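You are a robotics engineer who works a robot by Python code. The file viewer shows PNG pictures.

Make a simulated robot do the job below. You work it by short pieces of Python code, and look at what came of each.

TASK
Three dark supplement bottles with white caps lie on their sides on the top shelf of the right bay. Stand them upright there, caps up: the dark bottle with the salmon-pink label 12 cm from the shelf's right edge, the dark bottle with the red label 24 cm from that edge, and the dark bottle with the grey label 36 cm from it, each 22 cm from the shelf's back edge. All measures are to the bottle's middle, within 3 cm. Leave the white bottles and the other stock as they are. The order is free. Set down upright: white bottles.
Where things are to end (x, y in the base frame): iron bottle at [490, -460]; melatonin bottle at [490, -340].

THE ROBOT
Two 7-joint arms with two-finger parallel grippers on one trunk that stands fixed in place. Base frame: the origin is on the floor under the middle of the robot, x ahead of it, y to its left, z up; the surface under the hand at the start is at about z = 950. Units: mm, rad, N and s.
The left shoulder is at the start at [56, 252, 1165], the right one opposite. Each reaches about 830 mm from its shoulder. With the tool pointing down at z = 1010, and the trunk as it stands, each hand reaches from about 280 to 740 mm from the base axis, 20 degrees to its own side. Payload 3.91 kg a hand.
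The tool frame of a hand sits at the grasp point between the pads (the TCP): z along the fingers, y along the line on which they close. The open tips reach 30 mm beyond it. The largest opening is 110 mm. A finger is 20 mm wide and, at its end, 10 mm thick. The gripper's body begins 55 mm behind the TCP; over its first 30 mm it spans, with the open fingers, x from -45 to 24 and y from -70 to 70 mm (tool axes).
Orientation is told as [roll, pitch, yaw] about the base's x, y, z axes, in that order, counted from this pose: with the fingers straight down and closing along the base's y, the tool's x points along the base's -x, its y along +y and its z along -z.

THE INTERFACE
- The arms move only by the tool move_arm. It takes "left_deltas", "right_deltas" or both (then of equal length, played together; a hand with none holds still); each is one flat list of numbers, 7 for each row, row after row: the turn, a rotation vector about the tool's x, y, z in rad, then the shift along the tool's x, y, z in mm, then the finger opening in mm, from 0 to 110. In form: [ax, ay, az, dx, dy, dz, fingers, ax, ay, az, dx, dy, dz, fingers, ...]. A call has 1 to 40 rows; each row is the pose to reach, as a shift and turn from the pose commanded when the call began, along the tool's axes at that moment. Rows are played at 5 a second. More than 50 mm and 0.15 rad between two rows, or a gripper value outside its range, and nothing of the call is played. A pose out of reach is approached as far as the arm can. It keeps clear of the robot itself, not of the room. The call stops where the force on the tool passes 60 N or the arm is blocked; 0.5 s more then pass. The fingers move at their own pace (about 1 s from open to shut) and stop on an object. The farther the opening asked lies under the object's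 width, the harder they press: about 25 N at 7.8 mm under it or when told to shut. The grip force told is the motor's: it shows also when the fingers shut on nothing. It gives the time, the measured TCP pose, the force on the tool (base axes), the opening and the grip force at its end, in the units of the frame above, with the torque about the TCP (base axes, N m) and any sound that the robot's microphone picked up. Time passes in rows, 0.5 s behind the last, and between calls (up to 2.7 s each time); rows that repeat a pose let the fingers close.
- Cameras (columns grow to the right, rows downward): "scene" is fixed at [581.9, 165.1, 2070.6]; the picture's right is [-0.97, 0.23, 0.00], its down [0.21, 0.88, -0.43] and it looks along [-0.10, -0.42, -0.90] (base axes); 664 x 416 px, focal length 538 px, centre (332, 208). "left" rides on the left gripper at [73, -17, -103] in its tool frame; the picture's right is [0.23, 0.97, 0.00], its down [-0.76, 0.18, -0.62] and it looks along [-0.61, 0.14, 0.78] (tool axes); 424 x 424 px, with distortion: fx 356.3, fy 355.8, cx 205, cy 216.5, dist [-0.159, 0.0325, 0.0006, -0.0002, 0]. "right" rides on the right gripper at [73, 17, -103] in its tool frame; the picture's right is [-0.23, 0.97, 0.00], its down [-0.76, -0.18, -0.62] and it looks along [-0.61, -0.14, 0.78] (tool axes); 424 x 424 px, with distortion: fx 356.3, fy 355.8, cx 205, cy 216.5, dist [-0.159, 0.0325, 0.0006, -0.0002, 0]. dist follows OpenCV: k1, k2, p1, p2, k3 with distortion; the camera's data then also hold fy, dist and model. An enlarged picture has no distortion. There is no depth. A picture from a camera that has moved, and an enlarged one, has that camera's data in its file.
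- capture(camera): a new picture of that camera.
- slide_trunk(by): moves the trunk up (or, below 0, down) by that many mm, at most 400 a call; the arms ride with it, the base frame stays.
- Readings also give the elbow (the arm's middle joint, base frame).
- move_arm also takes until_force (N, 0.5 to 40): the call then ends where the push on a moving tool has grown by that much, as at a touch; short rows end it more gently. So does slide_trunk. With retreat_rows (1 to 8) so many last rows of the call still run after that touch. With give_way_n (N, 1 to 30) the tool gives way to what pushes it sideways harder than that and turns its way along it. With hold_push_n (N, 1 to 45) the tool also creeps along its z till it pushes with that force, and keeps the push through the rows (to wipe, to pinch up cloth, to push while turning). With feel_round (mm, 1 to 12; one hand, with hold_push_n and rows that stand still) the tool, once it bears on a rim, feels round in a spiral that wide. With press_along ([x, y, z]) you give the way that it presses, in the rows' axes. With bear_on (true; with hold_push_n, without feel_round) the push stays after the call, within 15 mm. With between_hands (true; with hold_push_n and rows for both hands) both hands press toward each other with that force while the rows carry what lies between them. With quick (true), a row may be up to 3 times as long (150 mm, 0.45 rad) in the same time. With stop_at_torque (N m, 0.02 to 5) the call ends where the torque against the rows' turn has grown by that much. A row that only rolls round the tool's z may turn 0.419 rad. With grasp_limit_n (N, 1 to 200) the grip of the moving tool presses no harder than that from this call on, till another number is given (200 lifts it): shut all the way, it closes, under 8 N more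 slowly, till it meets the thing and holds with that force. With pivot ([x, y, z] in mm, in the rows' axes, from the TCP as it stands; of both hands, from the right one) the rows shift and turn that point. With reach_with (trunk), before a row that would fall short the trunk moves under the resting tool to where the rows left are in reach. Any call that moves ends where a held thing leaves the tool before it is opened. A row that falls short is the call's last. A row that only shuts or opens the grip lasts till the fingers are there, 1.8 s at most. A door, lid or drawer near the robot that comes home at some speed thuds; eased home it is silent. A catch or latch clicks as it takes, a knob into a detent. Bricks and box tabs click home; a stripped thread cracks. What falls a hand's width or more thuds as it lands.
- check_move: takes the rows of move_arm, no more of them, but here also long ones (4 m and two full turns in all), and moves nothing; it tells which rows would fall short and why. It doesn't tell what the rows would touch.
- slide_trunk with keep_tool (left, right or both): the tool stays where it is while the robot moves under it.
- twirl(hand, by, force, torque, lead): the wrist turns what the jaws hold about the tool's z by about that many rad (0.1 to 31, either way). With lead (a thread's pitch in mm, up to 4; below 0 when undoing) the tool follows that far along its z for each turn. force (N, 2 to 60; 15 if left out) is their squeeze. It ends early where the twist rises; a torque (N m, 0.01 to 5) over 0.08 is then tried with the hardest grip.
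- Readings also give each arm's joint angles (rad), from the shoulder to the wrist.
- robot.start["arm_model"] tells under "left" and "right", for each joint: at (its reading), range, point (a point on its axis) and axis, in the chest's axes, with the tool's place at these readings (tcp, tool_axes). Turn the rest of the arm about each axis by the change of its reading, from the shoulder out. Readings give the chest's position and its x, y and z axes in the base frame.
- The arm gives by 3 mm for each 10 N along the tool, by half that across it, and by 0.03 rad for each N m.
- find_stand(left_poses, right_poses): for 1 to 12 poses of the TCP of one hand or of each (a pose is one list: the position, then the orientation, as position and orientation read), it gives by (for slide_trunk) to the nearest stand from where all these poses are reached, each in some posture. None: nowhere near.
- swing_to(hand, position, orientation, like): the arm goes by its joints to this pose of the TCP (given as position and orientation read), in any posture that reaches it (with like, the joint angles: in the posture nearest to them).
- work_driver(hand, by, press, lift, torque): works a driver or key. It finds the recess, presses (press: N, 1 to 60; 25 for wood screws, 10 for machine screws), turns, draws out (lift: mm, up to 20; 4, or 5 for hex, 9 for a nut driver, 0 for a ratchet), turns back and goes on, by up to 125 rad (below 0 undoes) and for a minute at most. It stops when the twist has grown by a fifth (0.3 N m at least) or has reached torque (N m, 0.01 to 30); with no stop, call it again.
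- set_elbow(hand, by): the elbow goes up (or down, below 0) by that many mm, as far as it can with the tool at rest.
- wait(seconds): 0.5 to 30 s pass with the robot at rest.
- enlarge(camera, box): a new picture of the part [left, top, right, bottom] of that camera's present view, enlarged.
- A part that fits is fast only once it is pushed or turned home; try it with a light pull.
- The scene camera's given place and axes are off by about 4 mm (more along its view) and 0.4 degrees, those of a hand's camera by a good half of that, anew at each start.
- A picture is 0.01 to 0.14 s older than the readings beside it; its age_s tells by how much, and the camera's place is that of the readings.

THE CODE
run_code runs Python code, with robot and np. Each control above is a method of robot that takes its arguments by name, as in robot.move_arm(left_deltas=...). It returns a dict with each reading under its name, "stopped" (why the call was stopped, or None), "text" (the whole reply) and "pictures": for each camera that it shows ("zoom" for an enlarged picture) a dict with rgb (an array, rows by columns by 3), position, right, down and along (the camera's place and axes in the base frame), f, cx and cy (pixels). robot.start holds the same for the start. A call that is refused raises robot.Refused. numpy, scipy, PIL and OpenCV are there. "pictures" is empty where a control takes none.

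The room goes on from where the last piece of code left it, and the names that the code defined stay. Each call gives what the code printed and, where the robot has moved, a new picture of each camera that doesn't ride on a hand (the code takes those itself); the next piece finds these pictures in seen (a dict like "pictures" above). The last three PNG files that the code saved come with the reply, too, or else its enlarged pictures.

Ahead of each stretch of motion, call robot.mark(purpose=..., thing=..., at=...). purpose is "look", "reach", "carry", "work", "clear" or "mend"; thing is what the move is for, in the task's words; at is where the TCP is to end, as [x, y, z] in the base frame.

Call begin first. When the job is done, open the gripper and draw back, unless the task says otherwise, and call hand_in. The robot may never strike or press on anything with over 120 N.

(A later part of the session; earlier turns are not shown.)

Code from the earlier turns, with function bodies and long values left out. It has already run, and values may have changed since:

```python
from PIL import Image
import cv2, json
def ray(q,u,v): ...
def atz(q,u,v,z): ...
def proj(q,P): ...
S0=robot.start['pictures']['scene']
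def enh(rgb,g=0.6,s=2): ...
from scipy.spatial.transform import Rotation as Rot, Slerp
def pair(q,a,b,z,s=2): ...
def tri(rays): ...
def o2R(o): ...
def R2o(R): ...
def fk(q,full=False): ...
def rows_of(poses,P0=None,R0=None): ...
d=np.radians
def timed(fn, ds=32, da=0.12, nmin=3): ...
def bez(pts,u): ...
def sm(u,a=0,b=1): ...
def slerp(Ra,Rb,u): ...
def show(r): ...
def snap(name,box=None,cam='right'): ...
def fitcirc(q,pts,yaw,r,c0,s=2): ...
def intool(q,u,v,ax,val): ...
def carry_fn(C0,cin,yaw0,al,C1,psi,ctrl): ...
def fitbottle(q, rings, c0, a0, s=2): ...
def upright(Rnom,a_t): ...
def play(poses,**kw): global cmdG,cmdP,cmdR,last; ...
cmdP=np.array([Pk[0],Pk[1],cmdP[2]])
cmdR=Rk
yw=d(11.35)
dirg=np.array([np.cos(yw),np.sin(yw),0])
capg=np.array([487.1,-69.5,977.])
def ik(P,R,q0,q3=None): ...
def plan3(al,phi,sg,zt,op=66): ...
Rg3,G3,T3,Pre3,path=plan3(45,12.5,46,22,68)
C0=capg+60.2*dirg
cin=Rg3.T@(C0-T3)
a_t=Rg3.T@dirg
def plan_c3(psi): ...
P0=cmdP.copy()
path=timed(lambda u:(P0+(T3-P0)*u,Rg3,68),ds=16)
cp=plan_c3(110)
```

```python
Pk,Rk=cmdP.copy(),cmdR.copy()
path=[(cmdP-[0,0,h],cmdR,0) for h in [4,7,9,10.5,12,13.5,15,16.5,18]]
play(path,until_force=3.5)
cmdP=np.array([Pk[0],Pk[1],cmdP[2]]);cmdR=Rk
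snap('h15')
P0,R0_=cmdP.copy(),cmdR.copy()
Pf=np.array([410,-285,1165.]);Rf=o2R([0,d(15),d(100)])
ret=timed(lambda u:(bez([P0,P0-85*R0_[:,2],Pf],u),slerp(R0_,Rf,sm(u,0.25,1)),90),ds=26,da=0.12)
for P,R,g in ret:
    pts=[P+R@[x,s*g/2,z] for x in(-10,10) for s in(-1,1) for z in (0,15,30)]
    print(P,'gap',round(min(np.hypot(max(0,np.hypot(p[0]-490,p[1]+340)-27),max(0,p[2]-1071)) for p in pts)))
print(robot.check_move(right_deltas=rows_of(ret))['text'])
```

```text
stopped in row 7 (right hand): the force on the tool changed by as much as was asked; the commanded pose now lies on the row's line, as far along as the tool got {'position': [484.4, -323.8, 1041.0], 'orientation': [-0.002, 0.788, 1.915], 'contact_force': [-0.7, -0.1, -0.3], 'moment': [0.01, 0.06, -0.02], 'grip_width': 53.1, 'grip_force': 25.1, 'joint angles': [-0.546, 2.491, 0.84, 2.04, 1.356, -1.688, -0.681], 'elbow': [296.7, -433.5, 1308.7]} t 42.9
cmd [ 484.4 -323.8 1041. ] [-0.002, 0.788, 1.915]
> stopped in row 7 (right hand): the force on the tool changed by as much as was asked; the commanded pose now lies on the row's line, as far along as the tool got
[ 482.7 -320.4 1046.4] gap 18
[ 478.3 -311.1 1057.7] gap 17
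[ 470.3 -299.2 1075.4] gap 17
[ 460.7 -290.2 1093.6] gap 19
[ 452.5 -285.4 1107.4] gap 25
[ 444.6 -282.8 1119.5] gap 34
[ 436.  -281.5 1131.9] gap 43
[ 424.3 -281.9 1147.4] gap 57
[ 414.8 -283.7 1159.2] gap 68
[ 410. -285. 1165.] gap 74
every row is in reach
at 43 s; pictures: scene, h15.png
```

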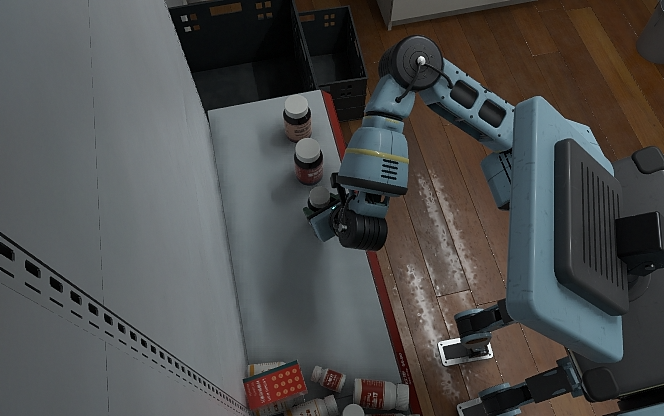

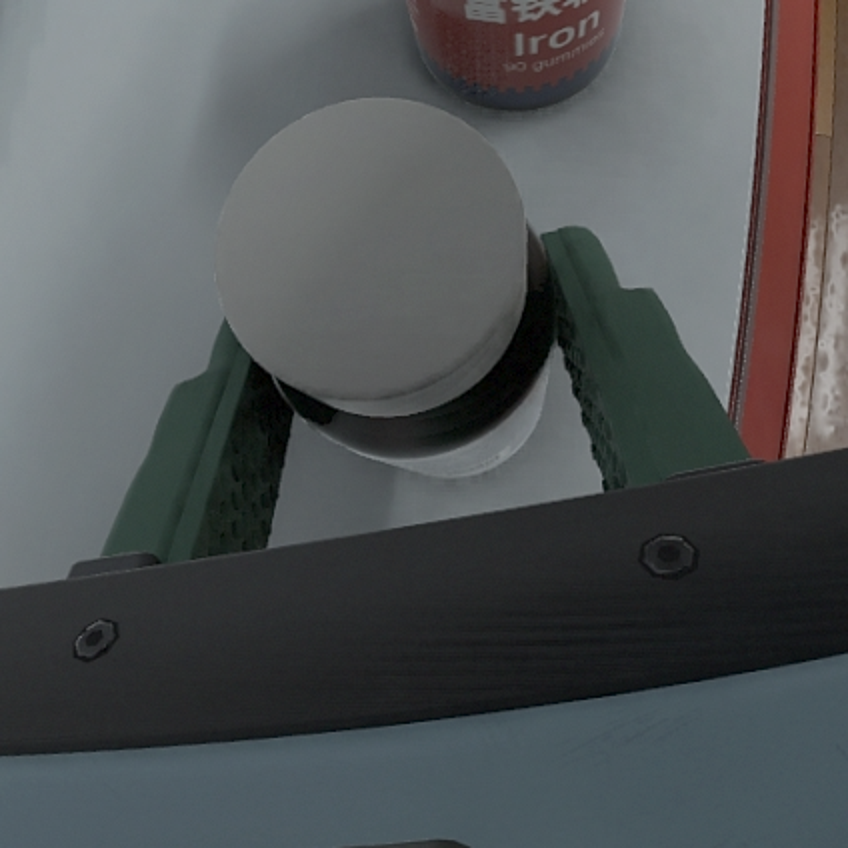

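```python
Pf=np.array([390,-285,1190.])
ret2=timed(lambda u:(bez([P0,P0-90*R0_[:,2],Pf],u),slerp(R0_,Rf,sm(u,0.22,1)),90),ds=28,da=0.12)
t=robot.check_move(right_deltas=rows_of(ret2))['text'];print(t)
if 'every row' in t: ret=ret2
robot.mark(purpose='clear',thing='dark bottle with the grey label',at=[float(x) for x in ret[-1][0]])
play([(cmdP,cmdR,90)]+ret)
q=snap('s9',[190,80,410,250],'scene')
im=np.array(enh(q['rgb'],0.7)).copy()
for P in [[490,-580,1065],[490,-460,1065],[490,-340,1070.5]]:
    u,v=2*proj(q,P)[0]; cv2.drawMarker(im,(int(u),int(v)),(255,0,0),cv2.MARKER_CROSS,16,2)
Image.fromarray(im).save('s9.png')
S1=robot.capture(camera='scene')['pictures']['scene']
enh(np.hstack([S0['rgb'][300:,230:440],S1['rgb'][300:,230:440]]),0.7,3).save('cmp.png')
snap('l1',None,'left')
```

```text
every row is in reach
None {'position': [390.2, -283.4, 1188.9], 'orientation': [-0.007, 0.261, 1.745], 'contact_force': [-0.5, 0.9, 0.4], 'moment': [-0.01, -0.01, -0.01], 'grip_width': 90.0, 'grip_force': 0.1, 'joint angles': [-0.243, 2.264, 1.148, 2.051, 2.026, -1.805, -0.709], 'elbow': [210.9, -488.7, 1342.8]} t 46.1
cmd [ 390. -285. 1190.] [-0.0, 0.262, 1.745]
at 46 s; pictures: scene, s9.png, cmp.png, l1.png
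```

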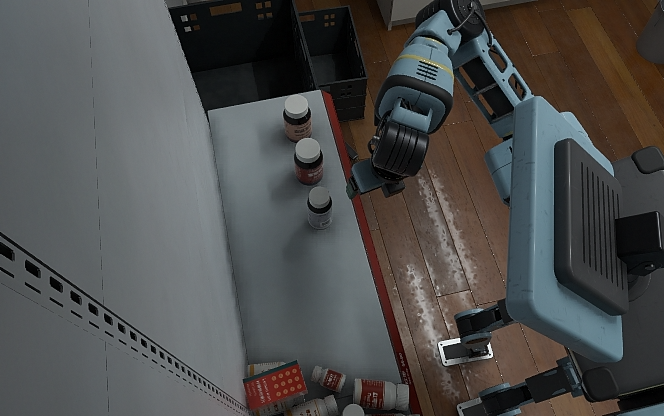

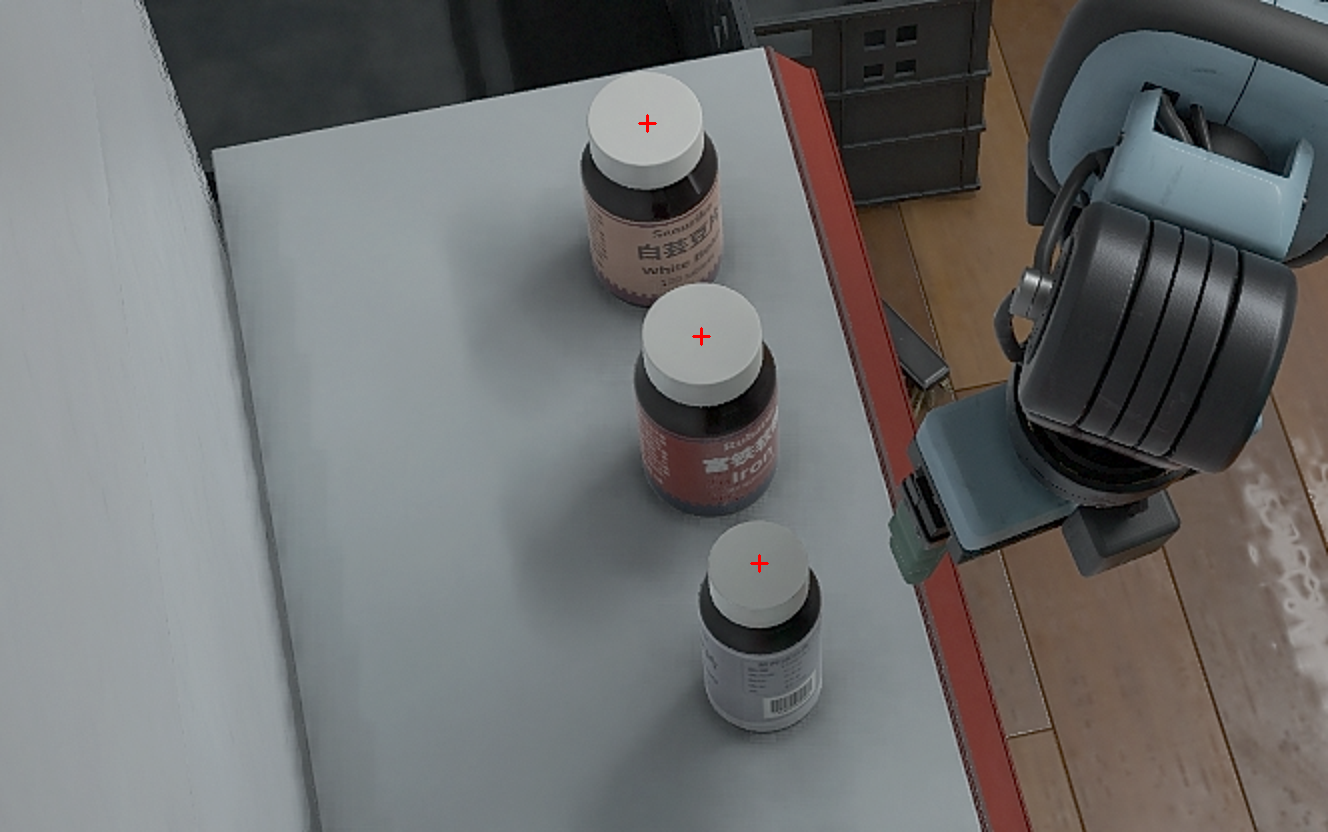

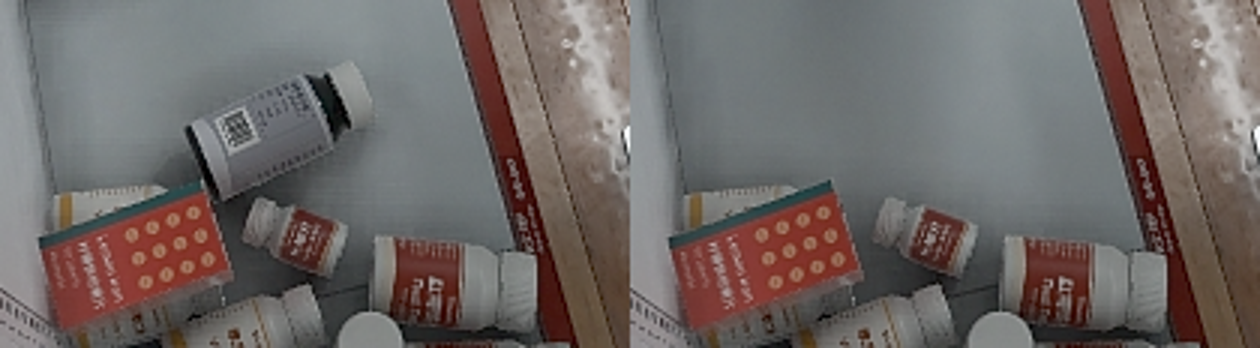

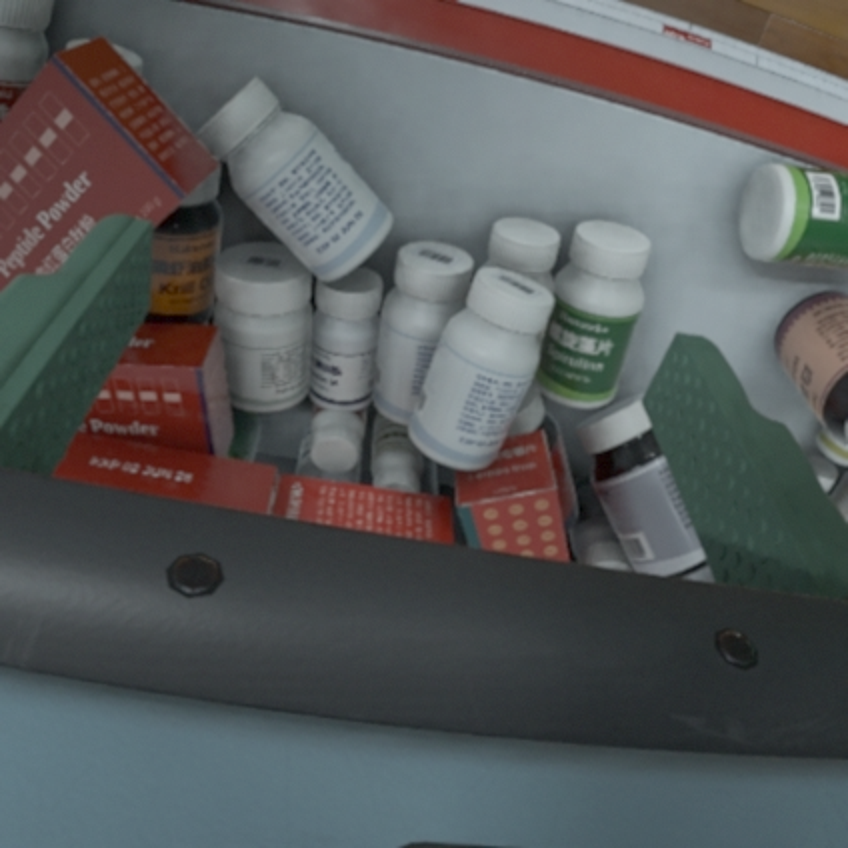

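Request:
hand_in()

```text
Handed in.
```

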